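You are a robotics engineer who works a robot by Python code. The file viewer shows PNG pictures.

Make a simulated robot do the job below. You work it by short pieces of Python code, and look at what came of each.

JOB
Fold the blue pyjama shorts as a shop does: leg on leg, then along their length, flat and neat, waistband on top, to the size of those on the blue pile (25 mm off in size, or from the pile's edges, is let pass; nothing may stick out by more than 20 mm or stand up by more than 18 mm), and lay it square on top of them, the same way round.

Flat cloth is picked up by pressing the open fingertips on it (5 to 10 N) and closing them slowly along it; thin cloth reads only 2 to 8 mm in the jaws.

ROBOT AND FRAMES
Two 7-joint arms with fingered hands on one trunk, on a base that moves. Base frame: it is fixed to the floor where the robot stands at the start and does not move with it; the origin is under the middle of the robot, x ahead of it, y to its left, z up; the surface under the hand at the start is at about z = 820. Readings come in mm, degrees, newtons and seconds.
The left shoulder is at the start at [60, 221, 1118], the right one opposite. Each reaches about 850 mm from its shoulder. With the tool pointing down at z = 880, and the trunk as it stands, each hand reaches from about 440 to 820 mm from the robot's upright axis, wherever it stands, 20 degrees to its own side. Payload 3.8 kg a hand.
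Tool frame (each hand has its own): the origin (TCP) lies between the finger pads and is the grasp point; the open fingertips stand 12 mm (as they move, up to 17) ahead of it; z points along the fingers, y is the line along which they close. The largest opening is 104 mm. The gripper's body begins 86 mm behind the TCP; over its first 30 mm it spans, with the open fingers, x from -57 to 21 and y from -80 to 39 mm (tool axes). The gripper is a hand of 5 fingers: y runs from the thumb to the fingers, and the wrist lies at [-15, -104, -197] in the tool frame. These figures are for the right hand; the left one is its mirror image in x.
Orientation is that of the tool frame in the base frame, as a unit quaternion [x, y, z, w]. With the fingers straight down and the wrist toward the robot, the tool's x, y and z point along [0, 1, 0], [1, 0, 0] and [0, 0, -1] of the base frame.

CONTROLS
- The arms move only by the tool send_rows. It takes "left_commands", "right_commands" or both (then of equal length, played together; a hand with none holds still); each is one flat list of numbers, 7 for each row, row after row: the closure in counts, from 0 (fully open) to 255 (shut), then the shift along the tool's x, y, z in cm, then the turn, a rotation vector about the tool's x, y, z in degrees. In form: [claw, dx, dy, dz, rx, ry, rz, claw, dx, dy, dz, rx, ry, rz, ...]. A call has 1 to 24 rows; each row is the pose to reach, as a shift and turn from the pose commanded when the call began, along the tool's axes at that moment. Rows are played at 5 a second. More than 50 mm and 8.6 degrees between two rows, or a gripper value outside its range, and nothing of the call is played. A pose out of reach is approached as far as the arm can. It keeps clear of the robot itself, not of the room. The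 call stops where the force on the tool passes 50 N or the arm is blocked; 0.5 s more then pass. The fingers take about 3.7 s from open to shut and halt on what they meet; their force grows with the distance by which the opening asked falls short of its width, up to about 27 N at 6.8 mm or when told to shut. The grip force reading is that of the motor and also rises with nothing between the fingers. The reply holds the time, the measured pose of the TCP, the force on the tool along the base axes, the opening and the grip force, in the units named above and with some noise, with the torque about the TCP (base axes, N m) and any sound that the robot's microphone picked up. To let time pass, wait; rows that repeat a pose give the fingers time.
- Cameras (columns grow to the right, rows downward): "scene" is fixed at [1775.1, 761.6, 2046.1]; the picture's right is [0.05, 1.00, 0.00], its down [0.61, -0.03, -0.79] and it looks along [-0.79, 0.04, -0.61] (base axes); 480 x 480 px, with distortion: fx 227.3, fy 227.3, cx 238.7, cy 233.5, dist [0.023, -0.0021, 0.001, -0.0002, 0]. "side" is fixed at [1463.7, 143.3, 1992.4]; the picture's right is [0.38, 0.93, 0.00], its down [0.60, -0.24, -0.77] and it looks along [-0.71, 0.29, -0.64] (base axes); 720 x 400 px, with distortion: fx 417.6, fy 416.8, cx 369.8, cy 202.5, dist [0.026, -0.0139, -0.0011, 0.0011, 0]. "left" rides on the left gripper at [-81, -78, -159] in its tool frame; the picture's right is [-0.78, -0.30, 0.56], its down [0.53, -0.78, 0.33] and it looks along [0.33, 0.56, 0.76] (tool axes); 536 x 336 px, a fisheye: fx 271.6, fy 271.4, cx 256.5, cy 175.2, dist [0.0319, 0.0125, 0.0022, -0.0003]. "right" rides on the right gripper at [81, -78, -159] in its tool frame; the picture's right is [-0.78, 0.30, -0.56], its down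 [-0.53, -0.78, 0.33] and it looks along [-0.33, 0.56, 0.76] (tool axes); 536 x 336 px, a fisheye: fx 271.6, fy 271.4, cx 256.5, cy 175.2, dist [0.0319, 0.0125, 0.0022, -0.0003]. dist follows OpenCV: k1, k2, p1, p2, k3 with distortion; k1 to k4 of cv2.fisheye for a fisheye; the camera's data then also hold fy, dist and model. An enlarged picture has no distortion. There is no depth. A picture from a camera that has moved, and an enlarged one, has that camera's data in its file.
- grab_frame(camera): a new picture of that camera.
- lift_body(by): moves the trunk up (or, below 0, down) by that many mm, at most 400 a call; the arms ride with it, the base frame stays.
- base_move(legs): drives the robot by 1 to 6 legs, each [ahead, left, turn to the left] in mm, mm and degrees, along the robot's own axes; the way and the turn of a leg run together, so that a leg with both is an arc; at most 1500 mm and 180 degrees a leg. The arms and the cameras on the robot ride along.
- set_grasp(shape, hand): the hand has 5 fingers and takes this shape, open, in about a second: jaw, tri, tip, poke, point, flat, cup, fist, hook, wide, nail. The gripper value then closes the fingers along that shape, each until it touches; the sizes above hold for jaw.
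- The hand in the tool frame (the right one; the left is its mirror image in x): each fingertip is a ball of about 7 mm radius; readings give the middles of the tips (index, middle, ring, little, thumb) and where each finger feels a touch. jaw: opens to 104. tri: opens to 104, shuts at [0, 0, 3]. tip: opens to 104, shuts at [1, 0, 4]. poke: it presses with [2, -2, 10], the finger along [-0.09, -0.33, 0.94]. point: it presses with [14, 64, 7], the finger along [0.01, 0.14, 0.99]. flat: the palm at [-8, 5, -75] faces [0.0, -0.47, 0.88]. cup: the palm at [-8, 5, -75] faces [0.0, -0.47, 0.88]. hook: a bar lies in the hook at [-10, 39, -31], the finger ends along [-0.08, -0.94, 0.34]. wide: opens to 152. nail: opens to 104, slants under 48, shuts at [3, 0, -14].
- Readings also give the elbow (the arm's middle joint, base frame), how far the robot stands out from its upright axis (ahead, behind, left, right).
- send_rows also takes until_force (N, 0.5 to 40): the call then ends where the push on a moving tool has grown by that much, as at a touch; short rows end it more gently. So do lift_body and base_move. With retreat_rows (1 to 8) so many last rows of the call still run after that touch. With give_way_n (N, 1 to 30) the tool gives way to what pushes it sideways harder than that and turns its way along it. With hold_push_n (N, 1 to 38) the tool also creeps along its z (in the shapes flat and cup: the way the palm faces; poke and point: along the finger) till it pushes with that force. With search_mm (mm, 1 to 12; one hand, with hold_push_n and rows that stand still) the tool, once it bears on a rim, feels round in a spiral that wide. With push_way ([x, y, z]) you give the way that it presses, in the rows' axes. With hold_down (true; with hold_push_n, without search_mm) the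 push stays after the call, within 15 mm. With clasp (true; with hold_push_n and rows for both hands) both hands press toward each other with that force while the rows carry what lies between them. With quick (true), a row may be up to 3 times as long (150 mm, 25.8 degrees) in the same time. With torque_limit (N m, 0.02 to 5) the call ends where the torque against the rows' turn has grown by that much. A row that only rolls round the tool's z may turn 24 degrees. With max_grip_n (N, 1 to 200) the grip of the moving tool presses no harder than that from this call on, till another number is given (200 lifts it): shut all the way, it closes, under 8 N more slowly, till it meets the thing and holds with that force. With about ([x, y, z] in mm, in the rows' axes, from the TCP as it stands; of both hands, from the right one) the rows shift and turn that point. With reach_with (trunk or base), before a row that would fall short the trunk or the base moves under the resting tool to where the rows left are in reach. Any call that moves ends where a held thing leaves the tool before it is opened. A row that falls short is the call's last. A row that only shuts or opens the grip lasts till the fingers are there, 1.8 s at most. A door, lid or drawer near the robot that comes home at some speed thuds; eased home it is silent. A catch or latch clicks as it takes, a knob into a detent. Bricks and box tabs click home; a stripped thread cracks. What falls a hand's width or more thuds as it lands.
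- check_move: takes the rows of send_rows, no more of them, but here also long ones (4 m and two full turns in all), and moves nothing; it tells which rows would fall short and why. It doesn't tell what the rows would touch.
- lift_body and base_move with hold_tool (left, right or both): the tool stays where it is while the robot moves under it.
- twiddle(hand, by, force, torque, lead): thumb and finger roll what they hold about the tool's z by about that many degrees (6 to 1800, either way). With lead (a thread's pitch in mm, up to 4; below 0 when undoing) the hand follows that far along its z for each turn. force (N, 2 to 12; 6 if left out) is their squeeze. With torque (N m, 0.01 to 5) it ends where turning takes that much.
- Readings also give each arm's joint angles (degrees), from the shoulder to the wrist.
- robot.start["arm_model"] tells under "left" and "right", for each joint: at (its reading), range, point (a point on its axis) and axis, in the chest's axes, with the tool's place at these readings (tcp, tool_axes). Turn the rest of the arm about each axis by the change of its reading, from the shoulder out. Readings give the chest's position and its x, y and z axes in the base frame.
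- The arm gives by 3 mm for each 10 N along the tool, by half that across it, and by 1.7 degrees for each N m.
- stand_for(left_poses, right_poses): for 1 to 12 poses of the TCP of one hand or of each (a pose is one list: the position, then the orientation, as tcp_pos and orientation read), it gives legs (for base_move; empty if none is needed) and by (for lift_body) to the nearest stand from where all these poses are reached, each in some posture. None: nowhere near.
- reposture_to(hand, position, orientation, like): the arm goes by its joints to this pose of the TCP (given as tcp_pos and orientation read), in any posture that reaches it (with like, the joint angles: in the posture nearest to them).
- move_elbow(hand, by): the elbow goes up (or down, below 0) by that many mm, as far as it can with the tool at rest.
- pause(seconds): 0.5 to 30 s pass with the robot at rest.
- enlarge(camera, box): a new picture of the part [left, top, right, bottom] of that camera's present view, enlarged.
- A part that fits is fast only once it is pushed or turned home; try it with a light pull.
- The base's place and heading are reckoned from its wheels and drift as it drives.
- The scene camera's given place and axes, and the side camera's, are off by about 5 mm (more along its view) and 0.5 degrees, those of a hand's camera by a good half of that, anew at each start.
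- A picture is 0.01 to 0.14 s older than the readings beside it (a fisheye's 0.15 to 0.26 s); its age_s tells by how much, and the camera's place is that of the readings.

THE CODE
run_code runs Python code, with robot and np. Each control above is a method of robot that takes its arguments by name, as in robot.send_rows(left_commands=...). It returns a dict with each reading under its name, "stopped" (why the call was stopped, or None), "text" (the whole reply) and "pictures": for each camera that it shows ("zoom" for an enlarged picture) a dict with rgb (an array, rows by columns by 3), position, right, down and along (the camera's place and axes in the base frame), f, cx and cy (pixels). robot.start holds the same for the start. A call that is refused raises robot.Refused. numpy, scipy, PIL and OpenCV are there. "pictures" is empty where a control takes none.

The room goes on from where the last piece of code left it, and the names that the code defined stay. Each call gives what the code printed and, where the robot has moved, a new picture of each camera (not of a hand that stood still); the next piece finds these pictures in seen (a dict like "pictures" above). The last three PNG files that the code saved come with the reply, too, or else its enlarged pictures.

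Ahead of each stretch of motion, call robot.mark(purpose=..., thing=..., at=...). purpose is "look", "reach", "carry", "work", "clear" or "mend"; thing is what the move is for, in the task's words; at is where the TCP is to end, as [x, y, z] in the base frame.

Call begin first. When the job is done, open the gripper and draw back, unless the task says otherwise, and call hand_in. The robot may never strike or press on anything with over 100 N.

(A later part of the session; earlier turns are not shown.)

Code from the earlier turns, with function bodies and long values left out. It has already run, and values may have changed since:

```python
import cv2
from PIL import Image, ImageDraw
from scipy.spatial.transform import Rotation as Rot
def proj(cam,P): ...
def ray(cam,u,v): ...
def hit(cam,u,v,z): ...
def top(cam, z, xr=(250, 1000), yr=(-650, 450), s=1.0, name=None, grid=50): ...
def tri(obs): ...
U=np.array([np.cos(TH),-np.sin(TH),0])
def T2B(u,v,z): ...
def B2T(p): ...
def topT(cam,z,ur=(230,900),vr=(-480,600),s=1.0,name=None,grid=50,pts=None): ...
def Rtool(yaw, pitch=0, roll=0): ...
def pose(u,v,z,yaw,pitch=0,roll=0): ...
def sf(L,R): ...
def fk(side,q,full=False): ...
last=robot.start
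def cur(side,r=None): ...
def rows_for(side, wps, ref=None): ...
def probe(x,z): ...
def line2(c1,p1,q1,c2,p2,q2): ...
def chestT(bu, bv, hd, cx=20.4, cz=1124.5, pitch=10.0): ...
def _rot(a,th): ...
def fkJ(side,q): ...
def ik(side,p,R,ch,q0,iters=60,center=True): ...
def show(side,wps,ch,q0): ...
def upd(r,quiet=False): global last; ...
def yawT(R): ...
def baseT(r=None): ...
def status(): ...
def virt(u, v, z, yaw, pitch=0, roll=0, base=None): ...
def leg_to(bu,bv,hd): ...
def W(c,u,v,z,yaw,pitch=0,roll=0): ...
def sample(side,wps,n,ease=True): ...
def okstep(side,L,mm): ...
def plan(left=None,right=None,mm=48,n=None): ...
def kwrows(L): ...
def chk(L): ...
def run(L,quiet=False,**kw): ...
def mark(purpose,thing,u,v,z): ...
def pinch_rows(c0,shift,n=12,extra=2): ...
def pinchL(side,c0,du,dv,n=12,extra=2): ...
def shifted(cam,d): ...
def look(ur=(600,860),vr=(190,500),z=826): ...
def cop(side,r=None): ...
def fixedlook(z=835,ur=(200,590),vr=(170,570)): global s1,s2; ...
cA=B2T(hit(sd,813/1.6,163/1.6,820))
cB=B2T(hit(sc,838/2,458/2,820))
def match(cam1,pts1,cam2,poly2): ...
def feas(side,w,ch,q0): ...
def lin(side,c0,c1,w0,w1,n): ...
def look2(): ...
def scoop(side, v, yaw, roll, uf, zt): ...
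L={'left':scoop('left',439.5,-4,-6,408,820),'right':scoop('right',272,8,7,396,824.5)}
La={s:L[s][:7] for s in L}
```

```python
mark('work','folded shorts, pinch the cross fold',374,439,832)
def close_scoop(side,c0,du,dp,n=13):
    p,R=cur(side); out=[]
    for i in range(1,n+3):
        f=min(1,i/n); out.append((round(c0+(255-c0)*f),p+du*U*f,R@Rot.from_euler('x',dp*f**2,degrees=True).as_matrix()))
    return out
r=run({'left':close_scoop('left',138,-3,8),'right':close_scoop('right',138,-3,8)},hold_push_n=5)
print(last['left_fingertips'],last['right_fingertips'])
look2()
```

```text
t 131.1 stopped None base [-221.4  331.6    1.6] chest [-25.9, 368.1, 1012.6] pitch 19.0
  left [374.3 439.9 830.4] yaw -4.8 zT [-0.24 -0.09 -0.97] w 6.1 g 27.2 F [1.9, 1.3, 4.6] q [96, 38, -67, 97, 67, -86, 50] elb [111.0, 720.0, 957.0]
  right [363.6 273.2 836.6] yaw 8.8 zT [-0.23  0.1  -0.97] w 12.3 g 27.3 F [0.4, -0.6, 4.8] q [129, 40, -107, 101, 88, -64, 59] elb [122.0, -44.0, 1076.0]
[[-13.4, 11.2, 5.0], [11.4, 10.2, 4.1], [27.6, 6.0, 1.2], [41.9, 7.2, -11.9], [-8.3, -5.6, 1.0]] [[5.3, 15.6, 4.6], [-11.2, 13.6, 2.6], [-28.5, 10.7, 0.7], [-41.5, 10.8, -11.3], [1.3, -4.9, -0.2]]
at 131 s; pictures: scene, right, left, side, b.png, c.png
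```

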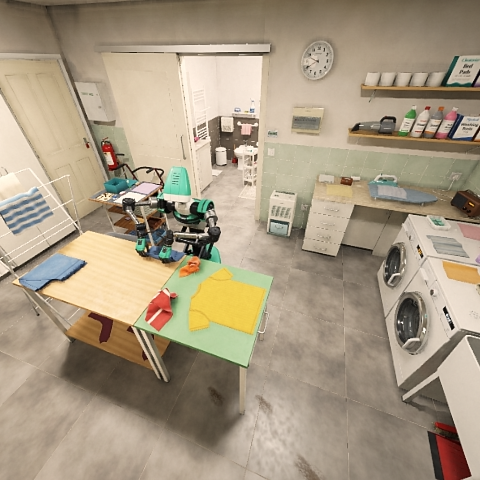

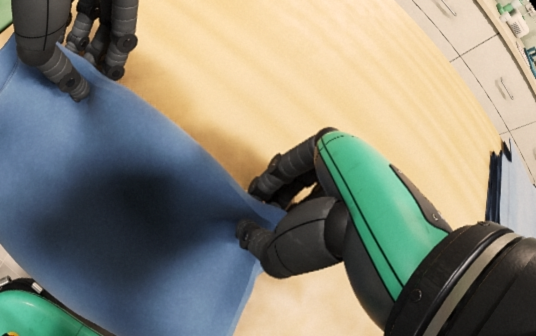

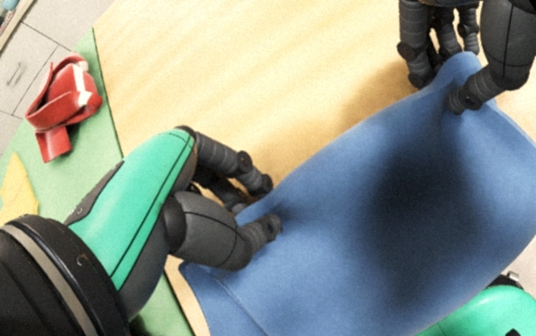

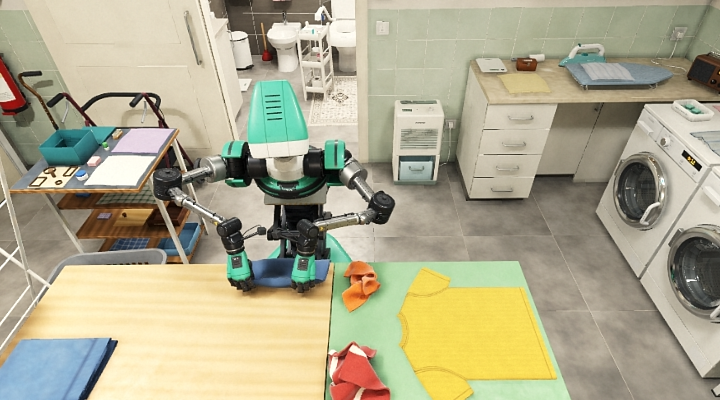

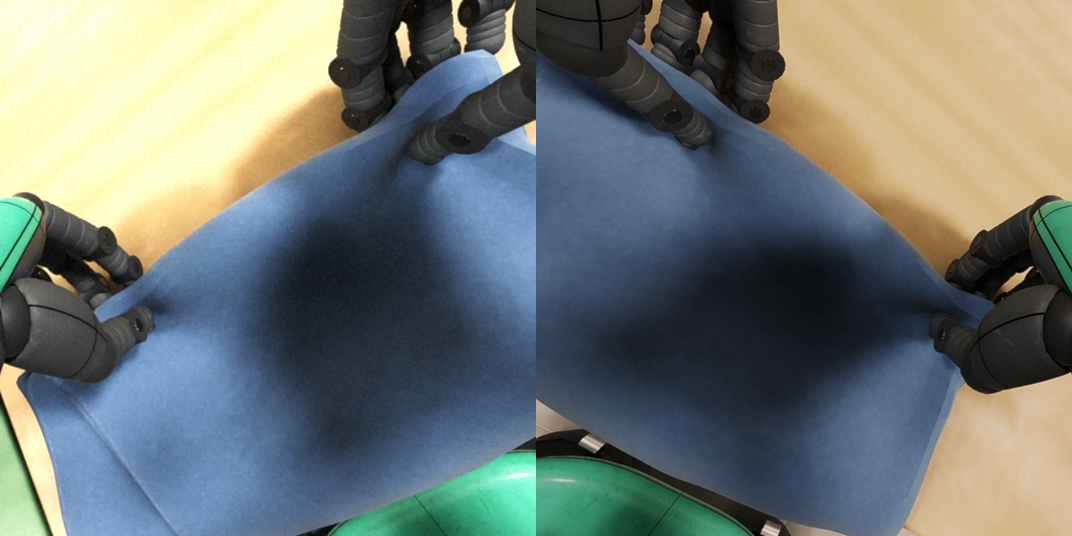

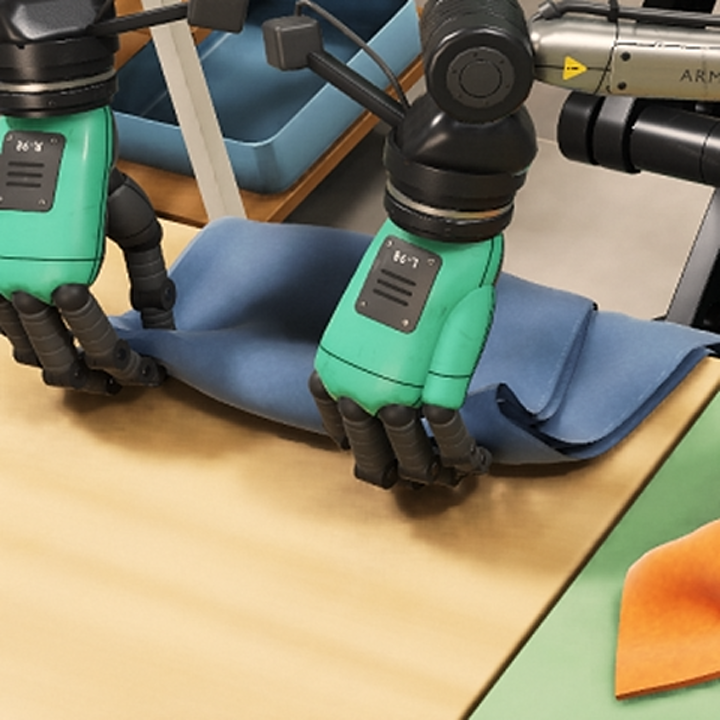

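```python
mark('carry','folded shorts',522,438,862)
L=plan(left=[W(255,400,439,856,-3,-10,-6),W(255,521,437,862,0,-5,-6)],right=[W(255,392,272,861,10,-10,7),W(255,524,270,867,12,-5,7)],mm=18)
if chk(L): run(L)
fixedlook(z=828)
```

```text
11 rows: every row is in reach
t 134.1 stopped None base [-221.4  331.7    1.6] chest [-25.3, 367.5, 1013.0] pitch 19.0
  left [521.7 434.4 859.8] yaw -0.4 zT [-0.09 -0.1  -0.99] w 2.3 g 26.7 F [-0.7, 0.3, -1.1] q [104, 18, -67, 58, 60, -76, 36] elb [156.0, 628.0, 985.0]
  right [523.6 269.7 862.6] yaw 12.0 zT [-0.11  0.1  -0.99] w 5.4 g 27.0 F [-0.4, -0.3, -0.6] q [121, 21, -100, 57, 94, -60, 29] elb [166.0, 43.0, 1053.0]
at 135 s; pictures: scene, right, left, side, a.png, b.png, c.png
```

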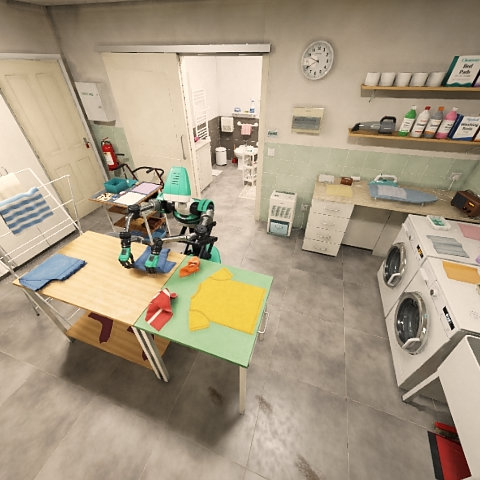

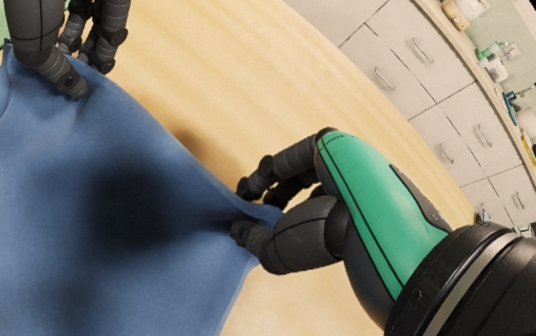

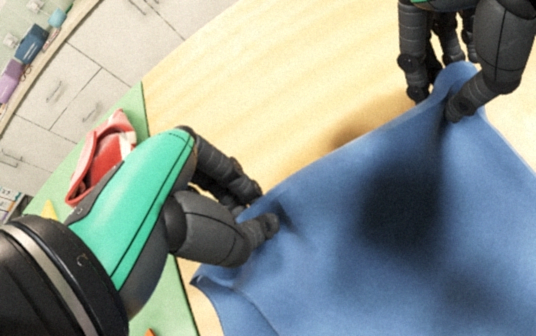

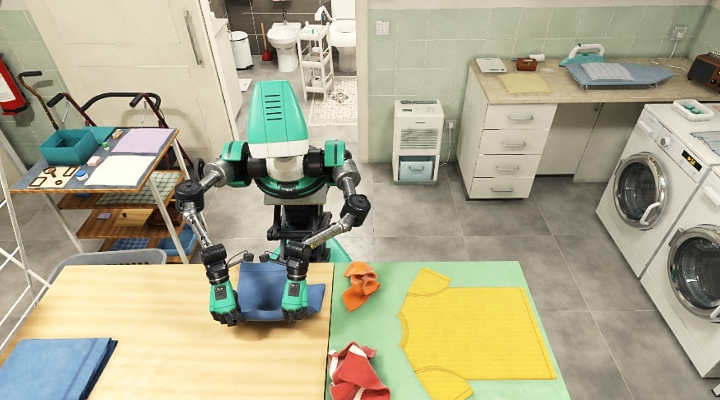

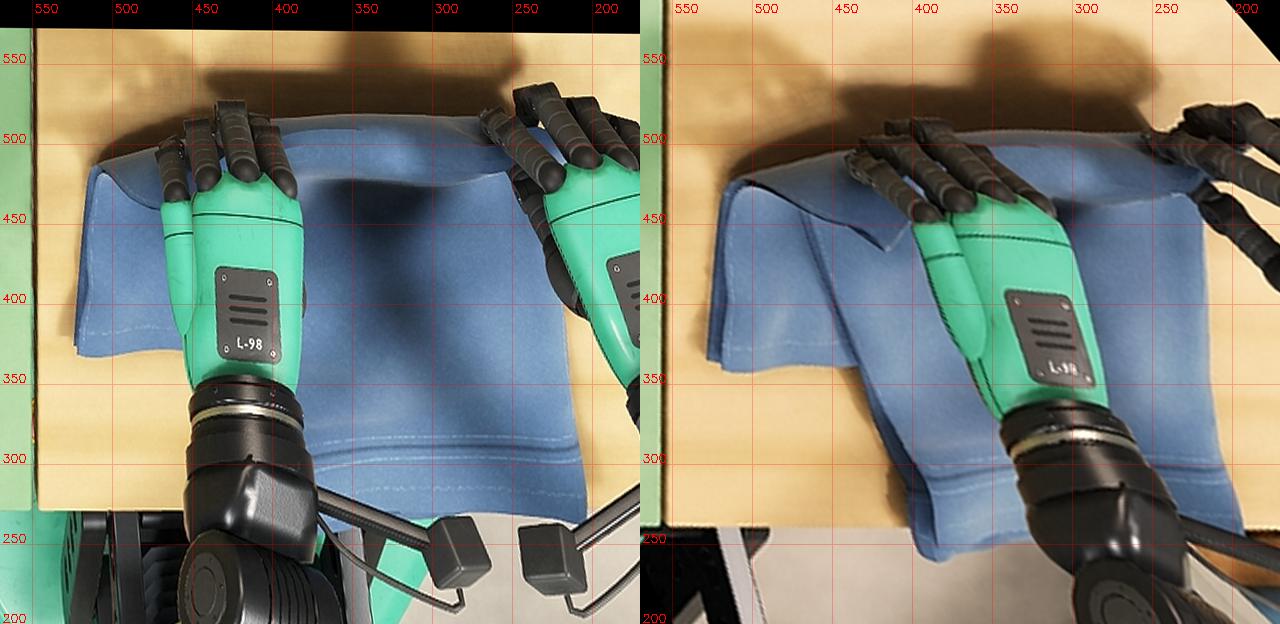

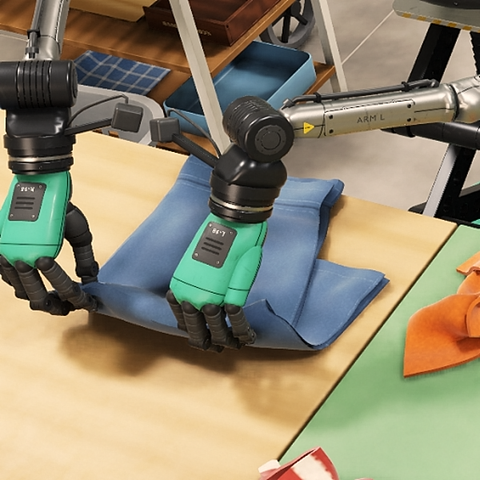

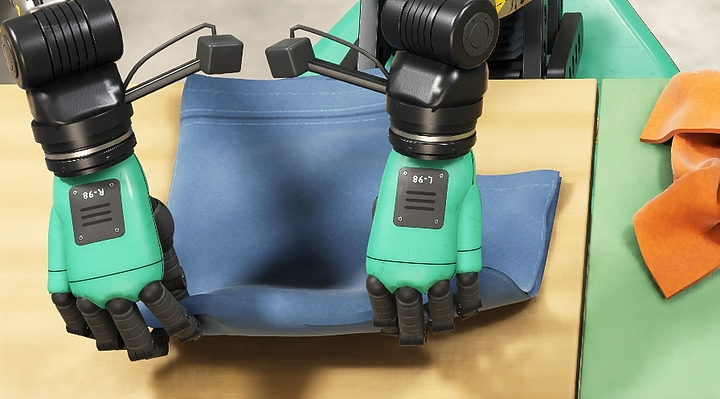

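```python
mark('mend','folded shorts (fold 20 mm off)',560,436,885)
sl=[(255,524,850,-8),(255,526,840,-12),(225,530,839,-12),(195,536,839,-12),(165,544,839,-11),(140,554,840,-10),(125,564,842,-8),(122,572,848,-5),(122,570,864,0),(122,558,885,4)]
L={'left':[W(c,u,436,z,0,p,-6) for c,u,z,p in sl],'right':[W(c,u+2,270,z+5,12,p,7) for c,u,z,p in sl]}
if chk(L): run(L)
fixedlook(z=828)
# posture check for the sandwich grip at the table's edge
for bu in (-221,-280,-330):
  for pit in (50,65):
    B=(bu,332,1.6)
    t=robot.check_move(left_commands=rows_for('left',[(100,*virt(400,400,920,-10,25,-3,base=B)),(100,*virt(235,385,870,-18,pit,0,base=B)),(100,*virt(232,385,815,-18,pit,0,base=B))]),right_commands=rows_for('right',[(100,*virt(400,255,920,14,25,3,base=B)),(100,*virt(235,235,870,18,pit,0,base=B)),(100,*virt(232,235,815,18,pit,0,base=B))]))['text']
    print(bu,pit,'\n'.join(l for l in t.split('\n') if 'fingertips' not in l))
```

```text
10 rows: every row is in reach
t 137.4 stopped None base [-221.5  331.6    1.6] chest [-25.9, 367.8, 1013.9] pitch 18.9
  left [557.  436.3 885.4] yaw 0.3 zT [ 0.07 -0.11 -0.99] w 52.2 g 0.1 F [0.0, -0.4, -0.3] q [106, 18, -70, 55, 58, -67, 37] elb [156.0, 626.0, 998.0]
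  right [560.2 270.  890.6] yaw 12.3 zT [ 0.04  0.13 -0.99] w 52.5 g 0.0 F [0.1, -0.2, -0.1] q [122, 20, -103, 54, 93, -51, 28] elb [165.0, 48.0, 1061.0]
-221 50 left hand would fall short: row 2, 3 (row 2: joint 4 at its end (1 is at the shoulder); short by 67.0 mm and 9.0 degrees; the last pose is in reach with the trunk moved by 50.0 mm; with reach_with the robot looks for a place from which the rows are in reach)
right hand would fall short: row 2, 3 (row 2: joint 4 at its end (1 is at the shoulder); short by 89.0 mm and 12.0 degrees; the last pose is in reach with the trunk moved by 50.0 mm; with reach_with the robot looks for a place from which the rows are in reach)
-221 65 left hand would fall short: row 2, 3 (row 2: joint 4 at its end (1 is at the shoulder); short by 73.0 mm and 17.0 degrees; another posture of the arm reaches the last pose; with reach_with the robot looks for a place from which the rows are in reach)
right hand would fall short: row 2, 3 (row 2: joint 4 at its end (1 is at the shoulder); short by 96.0 mm and 22.0 degrees; the last pose is in reach with the trunk moved by 50.0 mm; with reach_with the robot looks for a place from which the rows are in reach)
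-280 50 right hand would fall short: row 2, 3 (row 2: joint 4 at its end (1 is at the shoulder); short by 33.0 mm and 5.0 degrees; the last pose is in reach with the trunk moved by 50.0 mm; with reach_with the robot looks for a place from which the rows are in reach)
-280 65 right hand would fall short: row 2 (row 2: joint 4 at its end (1 is at the shoulder); short by 13.0 mm and 3.0 degrees; another posture of the arm reaches the last pose; with reach_with the robot looks for a place from which the rows are in reach)
-330 50 every row is in reach
-330 65 every row is in reach
at 137 s; pictures: scene, right, left, side, a.png, b.png, c.png
```

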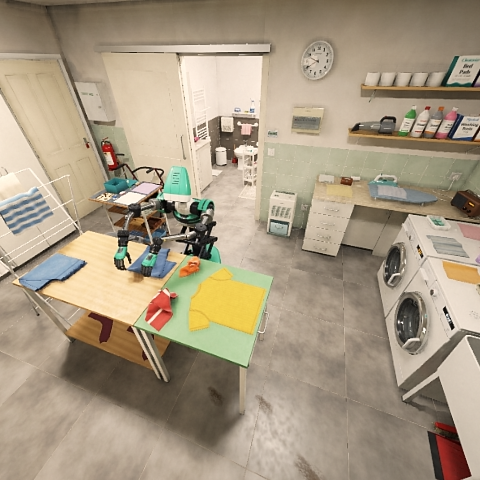

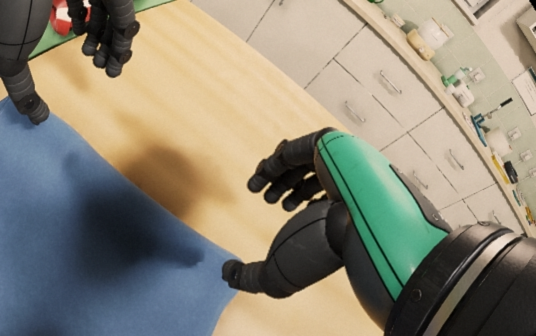

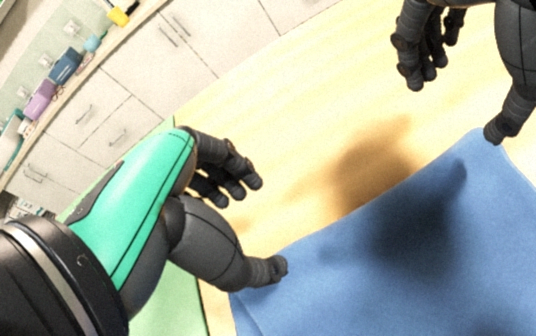

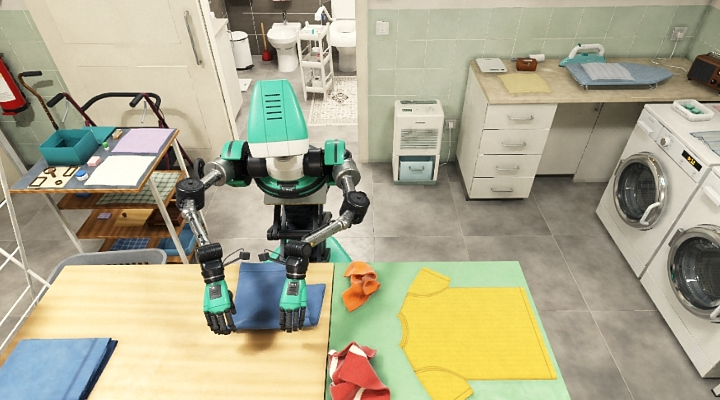

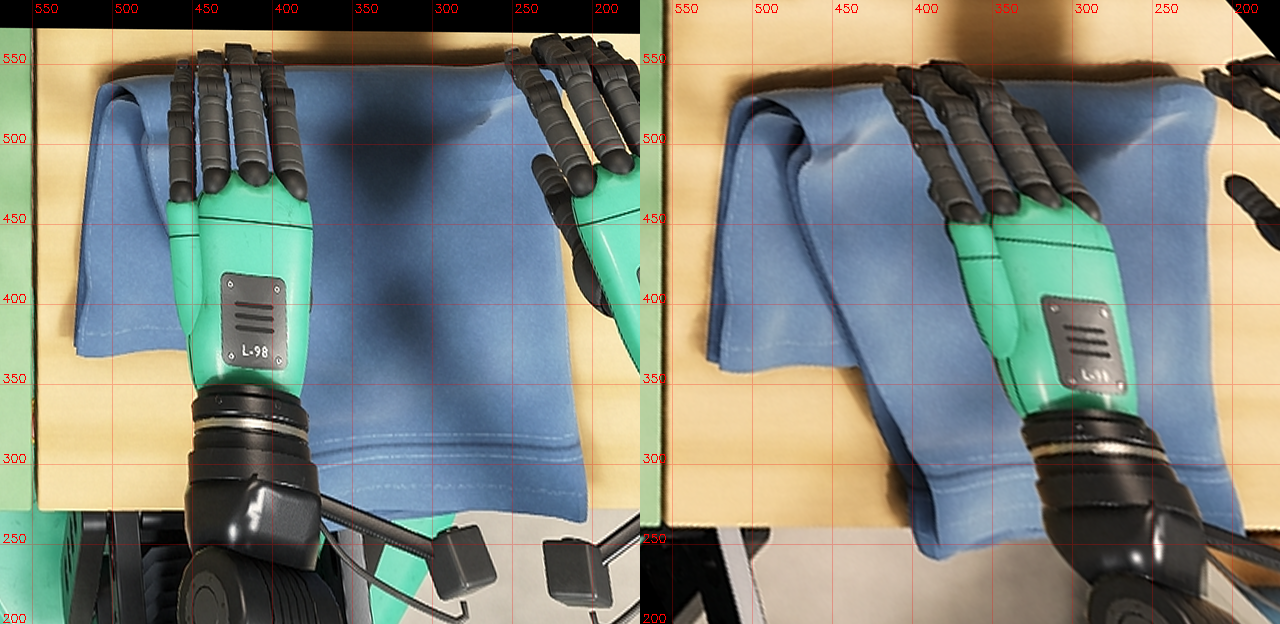

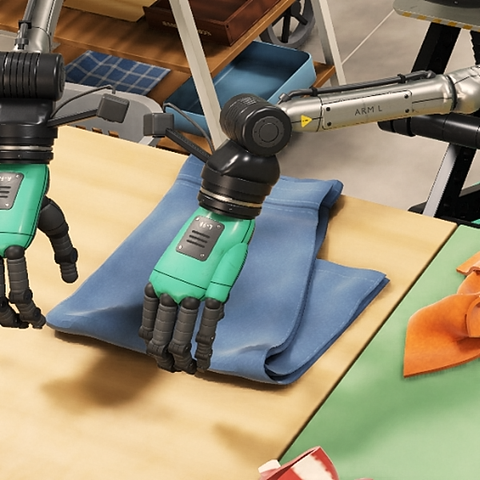

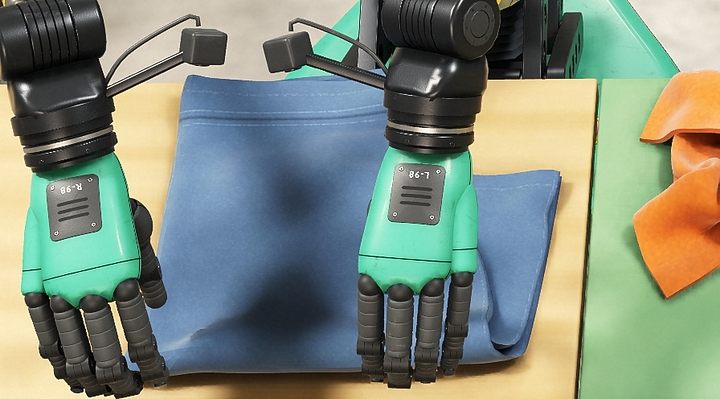

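```python
mark('mend','folded shorts, waistband at the table edge',225,375,835)
upd(robot.base_move(legs=[leg_to(-335,325,1.6)]),quiet=True)
L=plan(left=[W(122,330,405,910,-8,22,-3),W(122,225,377,880,-15,48,0),W(122,215,375,838,-15,55,0)],right=[W(122,330,252,915,14,22,3),W(122,225,239,885,15,48,0),W(122,215,237,843,15,55,0)],mm=35)
if chk(L): run(L)
t1=robot.enlarge(camera='right',box=[60,30,340,310])['pictures']['zoom']; t2=robot.enlarge(camera='left',box=[170,30,450,310])['pictures']['zoom']
s2=robot.enlarge(camera='side',box=[215,245,345,335])['pictures']['zoom']; s1=robot.enlarge(camera='scene',box=[120,225,190,290])['pictures']['zoom']
a=topT(s2,828,ur=(200,590),vr=(170,570),s=1.6); b=topT(s1,828,ur=(200,590),vr=(170,570),s=1.6)
Image.fromarray(np.hstack([a,b])).save('a.png'); Image.fromarray(np.hstack([t2['rgb'],t1['rgb']])).save('b.png'); Image.fromarray(s1['rgb']).save('c.png')
```

```text
10 rows: every row is in reach
t 141.8 stopped None base [-337.4  324.7    2.1] chest [-134.3, 402.7, 1014.3] pitch 18.9
  left [214.  375.4 838.4] yaw -14.9 zT [ 0.79 -0.21 -0.58] w 52.3 g 0.1 F [0.4, -0.3, 0.4] q [74, 52, -84, 134, -33, -65, 92] elb [-81.0, 764.0, 887.0]
  right [214.  237.  843.2] yaw 14.7 zT [ 0.79  0.21 -0.57] w 52.6 g 0.0 F [0.3, -0.3, -0.4] q [110, 62, -121, 139, -33, -70, 112] elb [-60.0, -134.0, 991.0]
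at 142 s; pictures: scene, right, left, side, a.png, b.png, c.png
```

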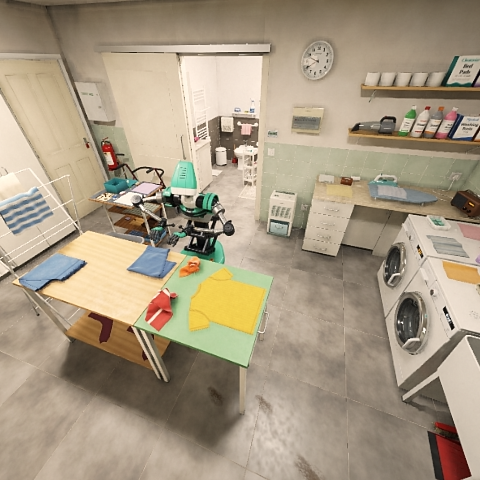

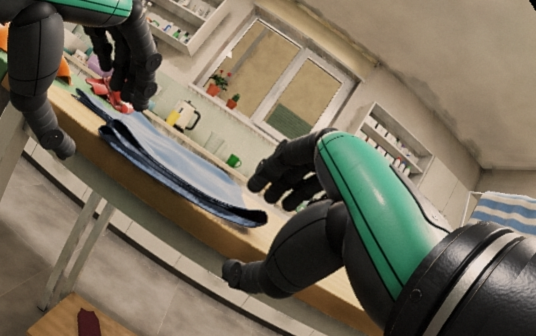

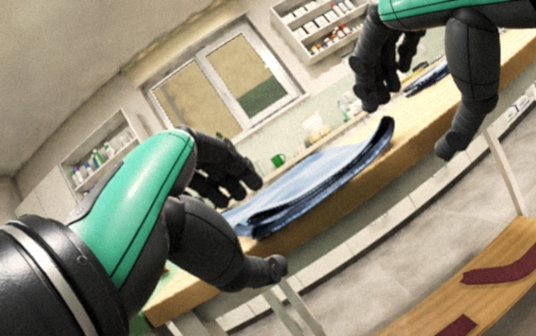

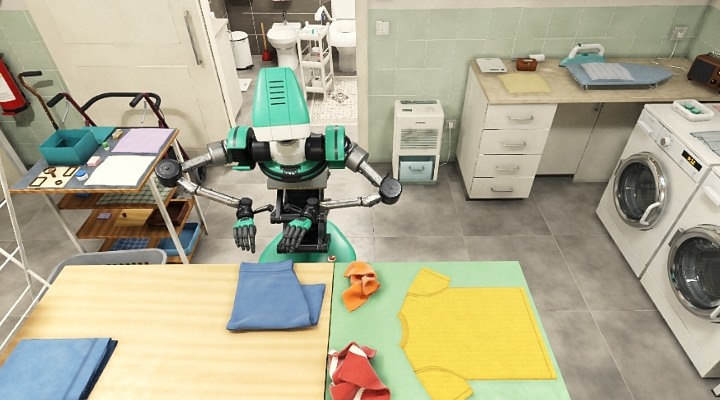

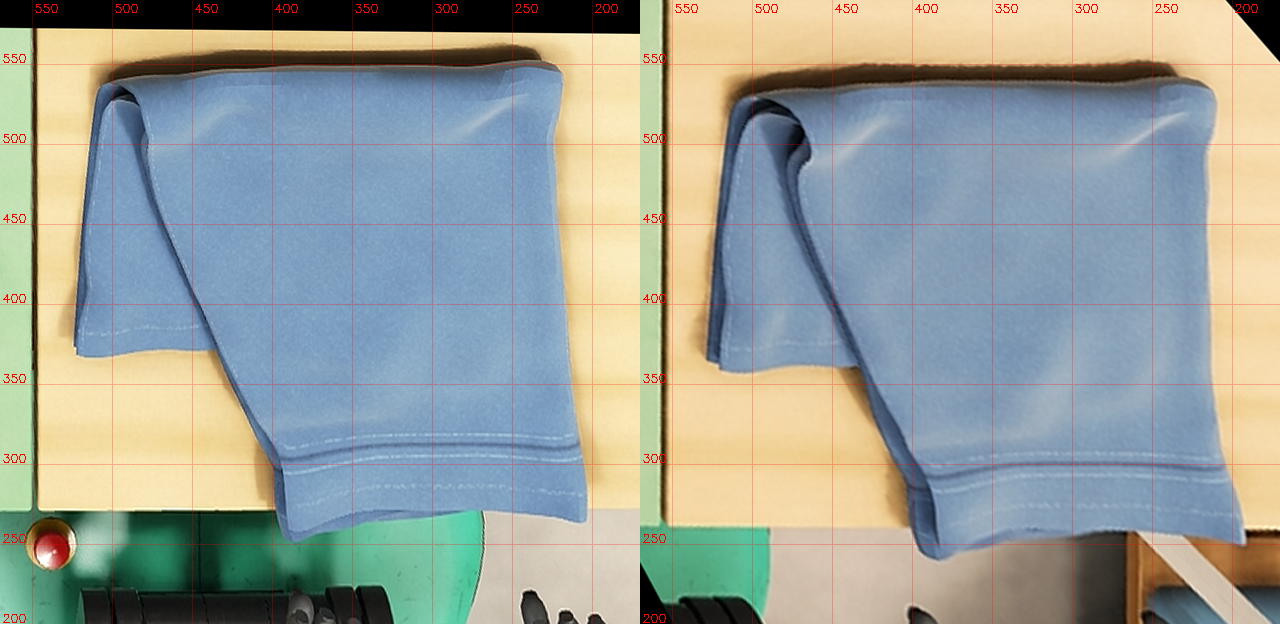

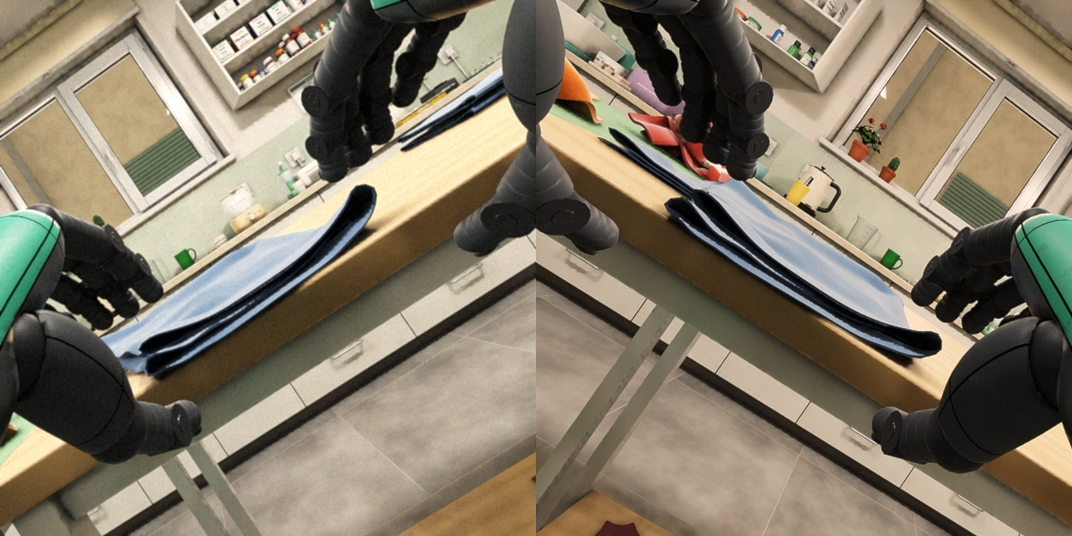

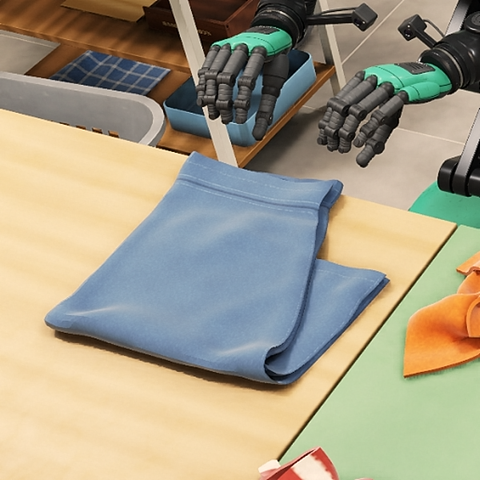

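```python
print('centre corner',B2T(tri([(t2,366,187),(t1,941-536,343)])[0]),'side corner low',B2T(tri([(t2,146,372),(t1,666-536,205)])[0]),'side corner top',B2T(tri([(t2,141,349),(t1,692-536,194)])[0]))
for cam,pts in ((t2,[(200,352),(300,285),(400,222)]),(t1,[(620-536,182),(700-536,238),(900-536,372)])):
    print([np.round(B2T(hit(cam,*p,z))[:2]).tolist() for p in pts for z in (818,822)],B2T(cam['position']))
sdz=s2; scz=shifted(s1,cA-cB)
print('fixed: centre corner',B2T(tri([(scz,195,152),(sdz,187,76)])[0]),'side corner',B2T(tri([(scz,342,183),(sdz,378,69)])[0]))
Image.fromarray(s2['rgb']).save('a.png')
```

```text
centre corner [299.3910292  213.48175949 844.3       ] side corner low [261.58156517 396.77879828 827.7       ] side corner top [271.35077205 393.53340202 839.8       ]
[[266.0, 363.0], [246.0, 362.0], [269.0, 291.0], [249.0, 295.0], [262.0, 226.0], [243.0, 236.0]] [ 23.75090287 342.43198538 866.2       ]
[[301.0, 449.0], [280.0, 436.0], [290.0, 383.0], [270.0, 375.0], [280.0, 229.0], [261.0, 232.0]] [ 25.06012157 270.07719324 870.9       ]
fixed: centre corner [280.04409838 210.4823816  846.3       ] side corner [206.22384245 347.13584777 773.2       ]
at 142 s; pictures: a.png
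```

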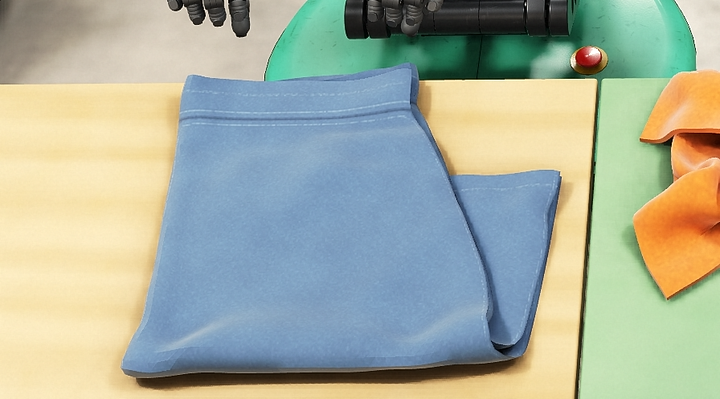

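```python
mark('mend','folded shorts, waistband at the table edge',250,372,801)
L=plan(left=[W(108,240,373,828,-15,55,0),W(108,280,372,822,-15,55,0),W(108,289,372,808,-15,55,0)],right=[W(108,244,237,833,15,55,0),W(108,285,238,827,15,55,0),W(108,294,238,813,15,55,0)],mm=16)
for s in L: print(s,[np.round(B2T(w[1]+w[2]@np.array([0,-36,3])))[[0,2]].tolist() for w in L[s]])
```

```text
left [[204.0, 803.0], [214.0, 799.0], [225.0, 796.0], [238.0, 795.0], [251.0, 793.0], [261.0, 791.0], [267.0, 785.0], [271.0, 777.0]]
right [[205.0, 809.0], [215.0, 805.0], [227.0, 802.0], [240.0, 800.0], [254.0, 799.0], [265.0, 797.0], [272.0, 791.0], [276.0, 782.0]]
at 142 s; pictures: none, as the robot has not moved
```

```python
L=plan(left=[W(75,235,373,829,-15,55,0),W(60,272,372,819,-15,55,0),W(60,283,372,799,-15,55,0)],right=[W(75,238,237,835,15,55,0),W(60,277,238,825,15,55,0),W(60,289,238,805,15,55,0)],mm=14)
for s in L: print(s,[np.round(B2T(w[1]+w[2]@np.array([0,-(104-0.41*w[0]+13)/2,3])))[[0,2]].tolist() for w in L[s]])
PW=[0,-np.sin(np.radians(55)),np.cos(np.radians(55))]
if chk(L):
    run(L)
    r=upd(robot.send_rows(left_commands=[60.,0,0,0,0,0,0]*8,right_commands=[60.,0,0,0,0,0,0]*8,hold_push_n=3.5,push_way=[float(x) for x in PW]))
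def look3():
    global t1,t2,s1,s2
    t1=robot.enlarge(camera='right',box=[60,30,340,310])['pictures']['zoom']; t2=robot.enlarge(camera='left',box=[170,30,450,310])['pictures']['zoom']
    s2=robot.enlarge(camera='side',box=[215,245,345,335])['pictures']['zoom']; s1=robot.enlarge(camera='scene',box=[120,225,190,290])['pictures']['zoom']
    a=topT(s2,828,ur=(200,590),vr=(170,570),s=1.6); b=topT(s1,828,ur=(200,590),vr=(170,570),s=1.6)
    Image.fromarray(np.hstack([a,b])).save('a.png'); Image.fromarray(np.hstack([t2['rgb'],t1['rgb']])).save('b.png'); Image.fromarray(s1['rgb']).save('c.png')
look3()
```

```text
left [[203.0, 803.0], [210.0, 795.0], [220.0, 790.0], [233.0, 786.0], [244.0, 782.0], [251.0, 777.0], [257.0, 768.0], [260.0, 759.0]]
right [[204.0, 808.0], [212.0, 802.0], [222.0, 796.0], [236.0, 793.0], [248.0, 789.0], [256.0, 783.0], [262.0, 775.0], [266.0, 765.0]]
8 rows: every row is in reach
t 143.9 stopped None base [-337.3  324.8    2.1] chest [-133.7, 402.5, 1013.8] pitch 18.9
  left [283.9 371.5 799.4] yaw -14.9 zT [ 0.8  -0.21 -0.57] w 81.6 g 0.1 F [0.1, 0.0, 0.2] q [74, 45, -84, 117, -38, -56, 98] elb [-61.0, 740.0, 872.0]
  right [289.1 237.9 805.8] yaw 15.2 zT [ 0.79  0.21 -0.57] w 81.3 g 0.0 F [0.1, -0.5, -0.2] q [107, 54, -119, 122, -35, -64, 119] elb [-28.0, -109.0, 979.0]
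t 146.1 stopped None base [-337.3  324.8    2.1] chest [-134.2, 402.7, 1013.8] pitch 18.9
  left [283.  371.4 790.4] yaw -14.9 zT [ 0.8  -0.21 -0.57] w 81.6 g 0.0 F [0.3, 0.5, 1.7] q [72, 45, -84, 116, -39, -56, 99] elb [-63.0, 738.0, 868.0]
  right [288.7 238.1 797.6] yaw 15.3 zT [ 0.8   0.21 -0.57] w 81.2 g 0.0 F [0.3, -0.3, 2.4] q [105, 53, -119, 121, -36, -64, 120] elb [-27.0, -106.0, 975.0]
at 147 s; pictures: scene, right, left, side, a.png, b.png, c.png
```

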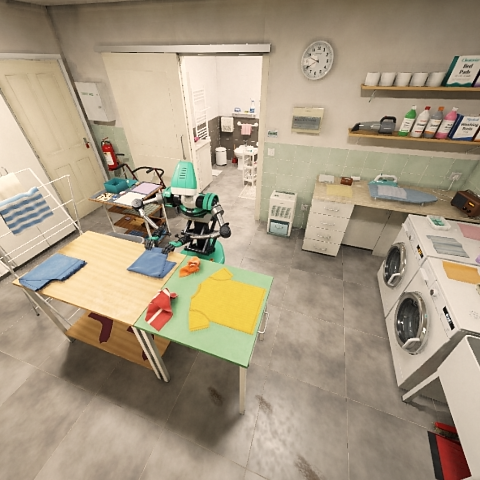

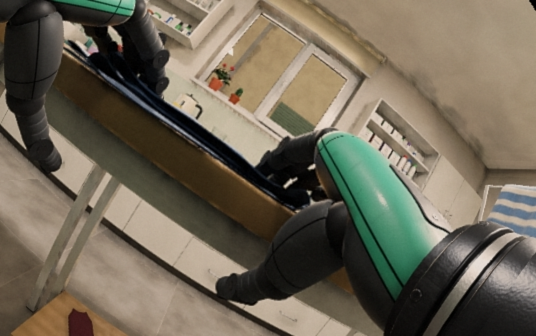

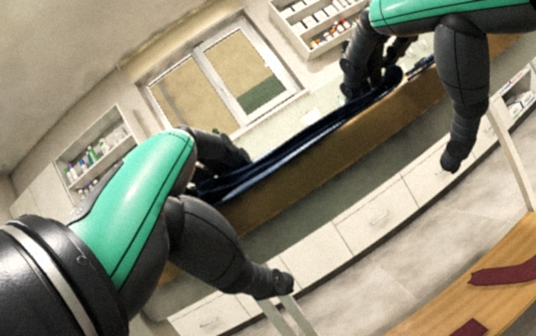

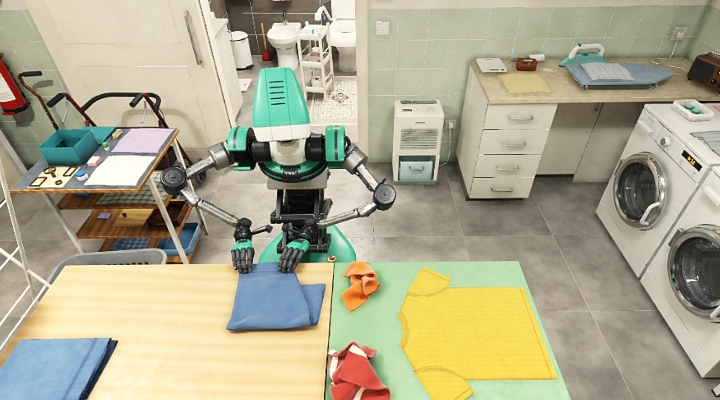

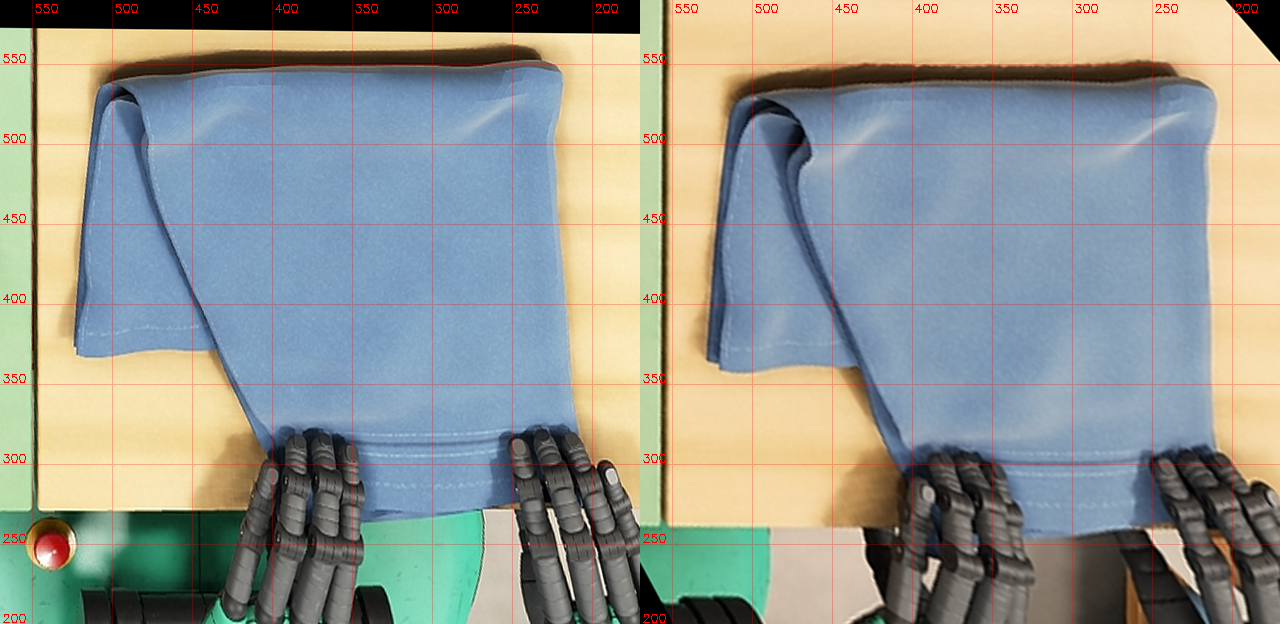

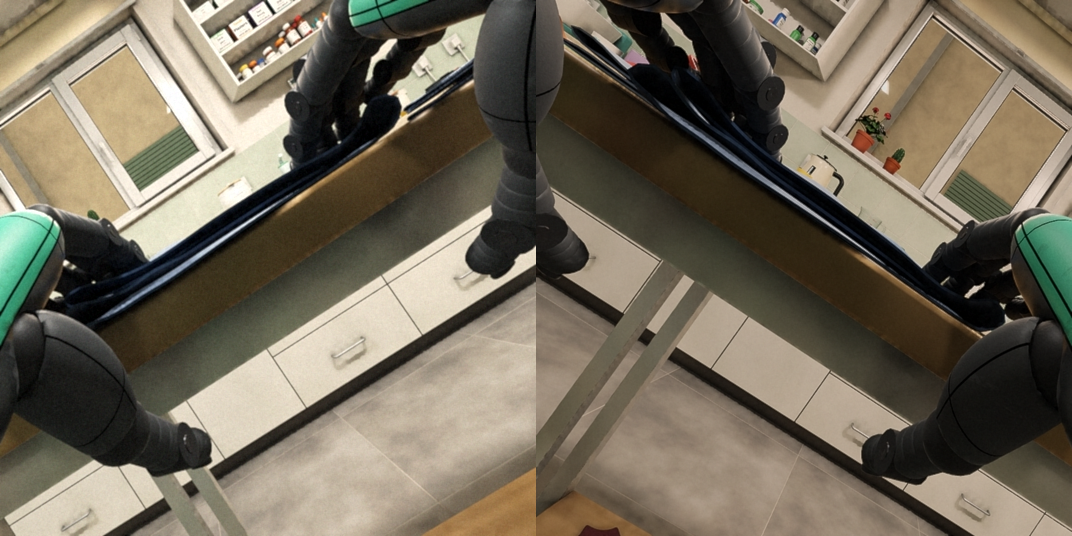

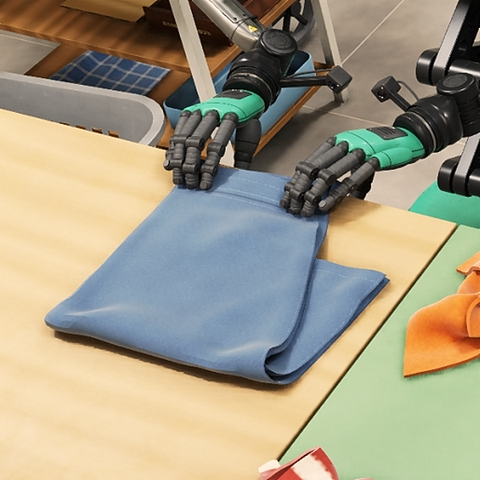

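```python
mark('mend','folded shorts, waistband at the table edge',246,372,820)
L={}
for s in ('left','right'):
    p,R=cur(s); L[s]=[(60,p,R)]*2+[(60,p-U*38*i/9,R) for i in range(1,10)]
r=run(L,hold_push_n=3.5,push_way=[float(x) for x in PW])
look3()
print(last['left_fingertips'],last['right_fingertips'])
```

```text
t 149.6 stopped None base [-337.3  324.8    2.1] chest [-134.1, 402.7, 1013.8] pitch 18.9
  left [245.7 371.6 790.1] yaw -14.9 zT [ 0.8  -0.21 -0.57] w 80.4 g 0.0 F [1.6, -1.1, 3.8] q [69, 48, -84, 123, -42, -59, 98] elb [-78.0, 748.0, 863.0]
  right [251.5 238.2 797.7] yaw 15.4 zT [ 0.8   0.21 -0.57] w 80.5 g 0.0 F [1.7, -0.6, 3.4] q [103, 56, -119, 128, -38, -68, 117] elb [-40.0, -118.0, 969.0]
[[-5.4, 46.9, 3.6], [10.2, 47.3, 3.7], [27.0, 48.1, 1.5], [42.1, 47.5, -14.2], [-0.2, -48.2, 2.6]] [[6.0, 47.6, 3.8], [-11.6, 46.7, 3.9], [-25.7, 47.7, -0.7], [-42.2, 48.0, -14.2], [0.6, -48.2, 3.4]]
at 150 s; pictures: scene, right, left, side, a.png, b.png, c.png
```

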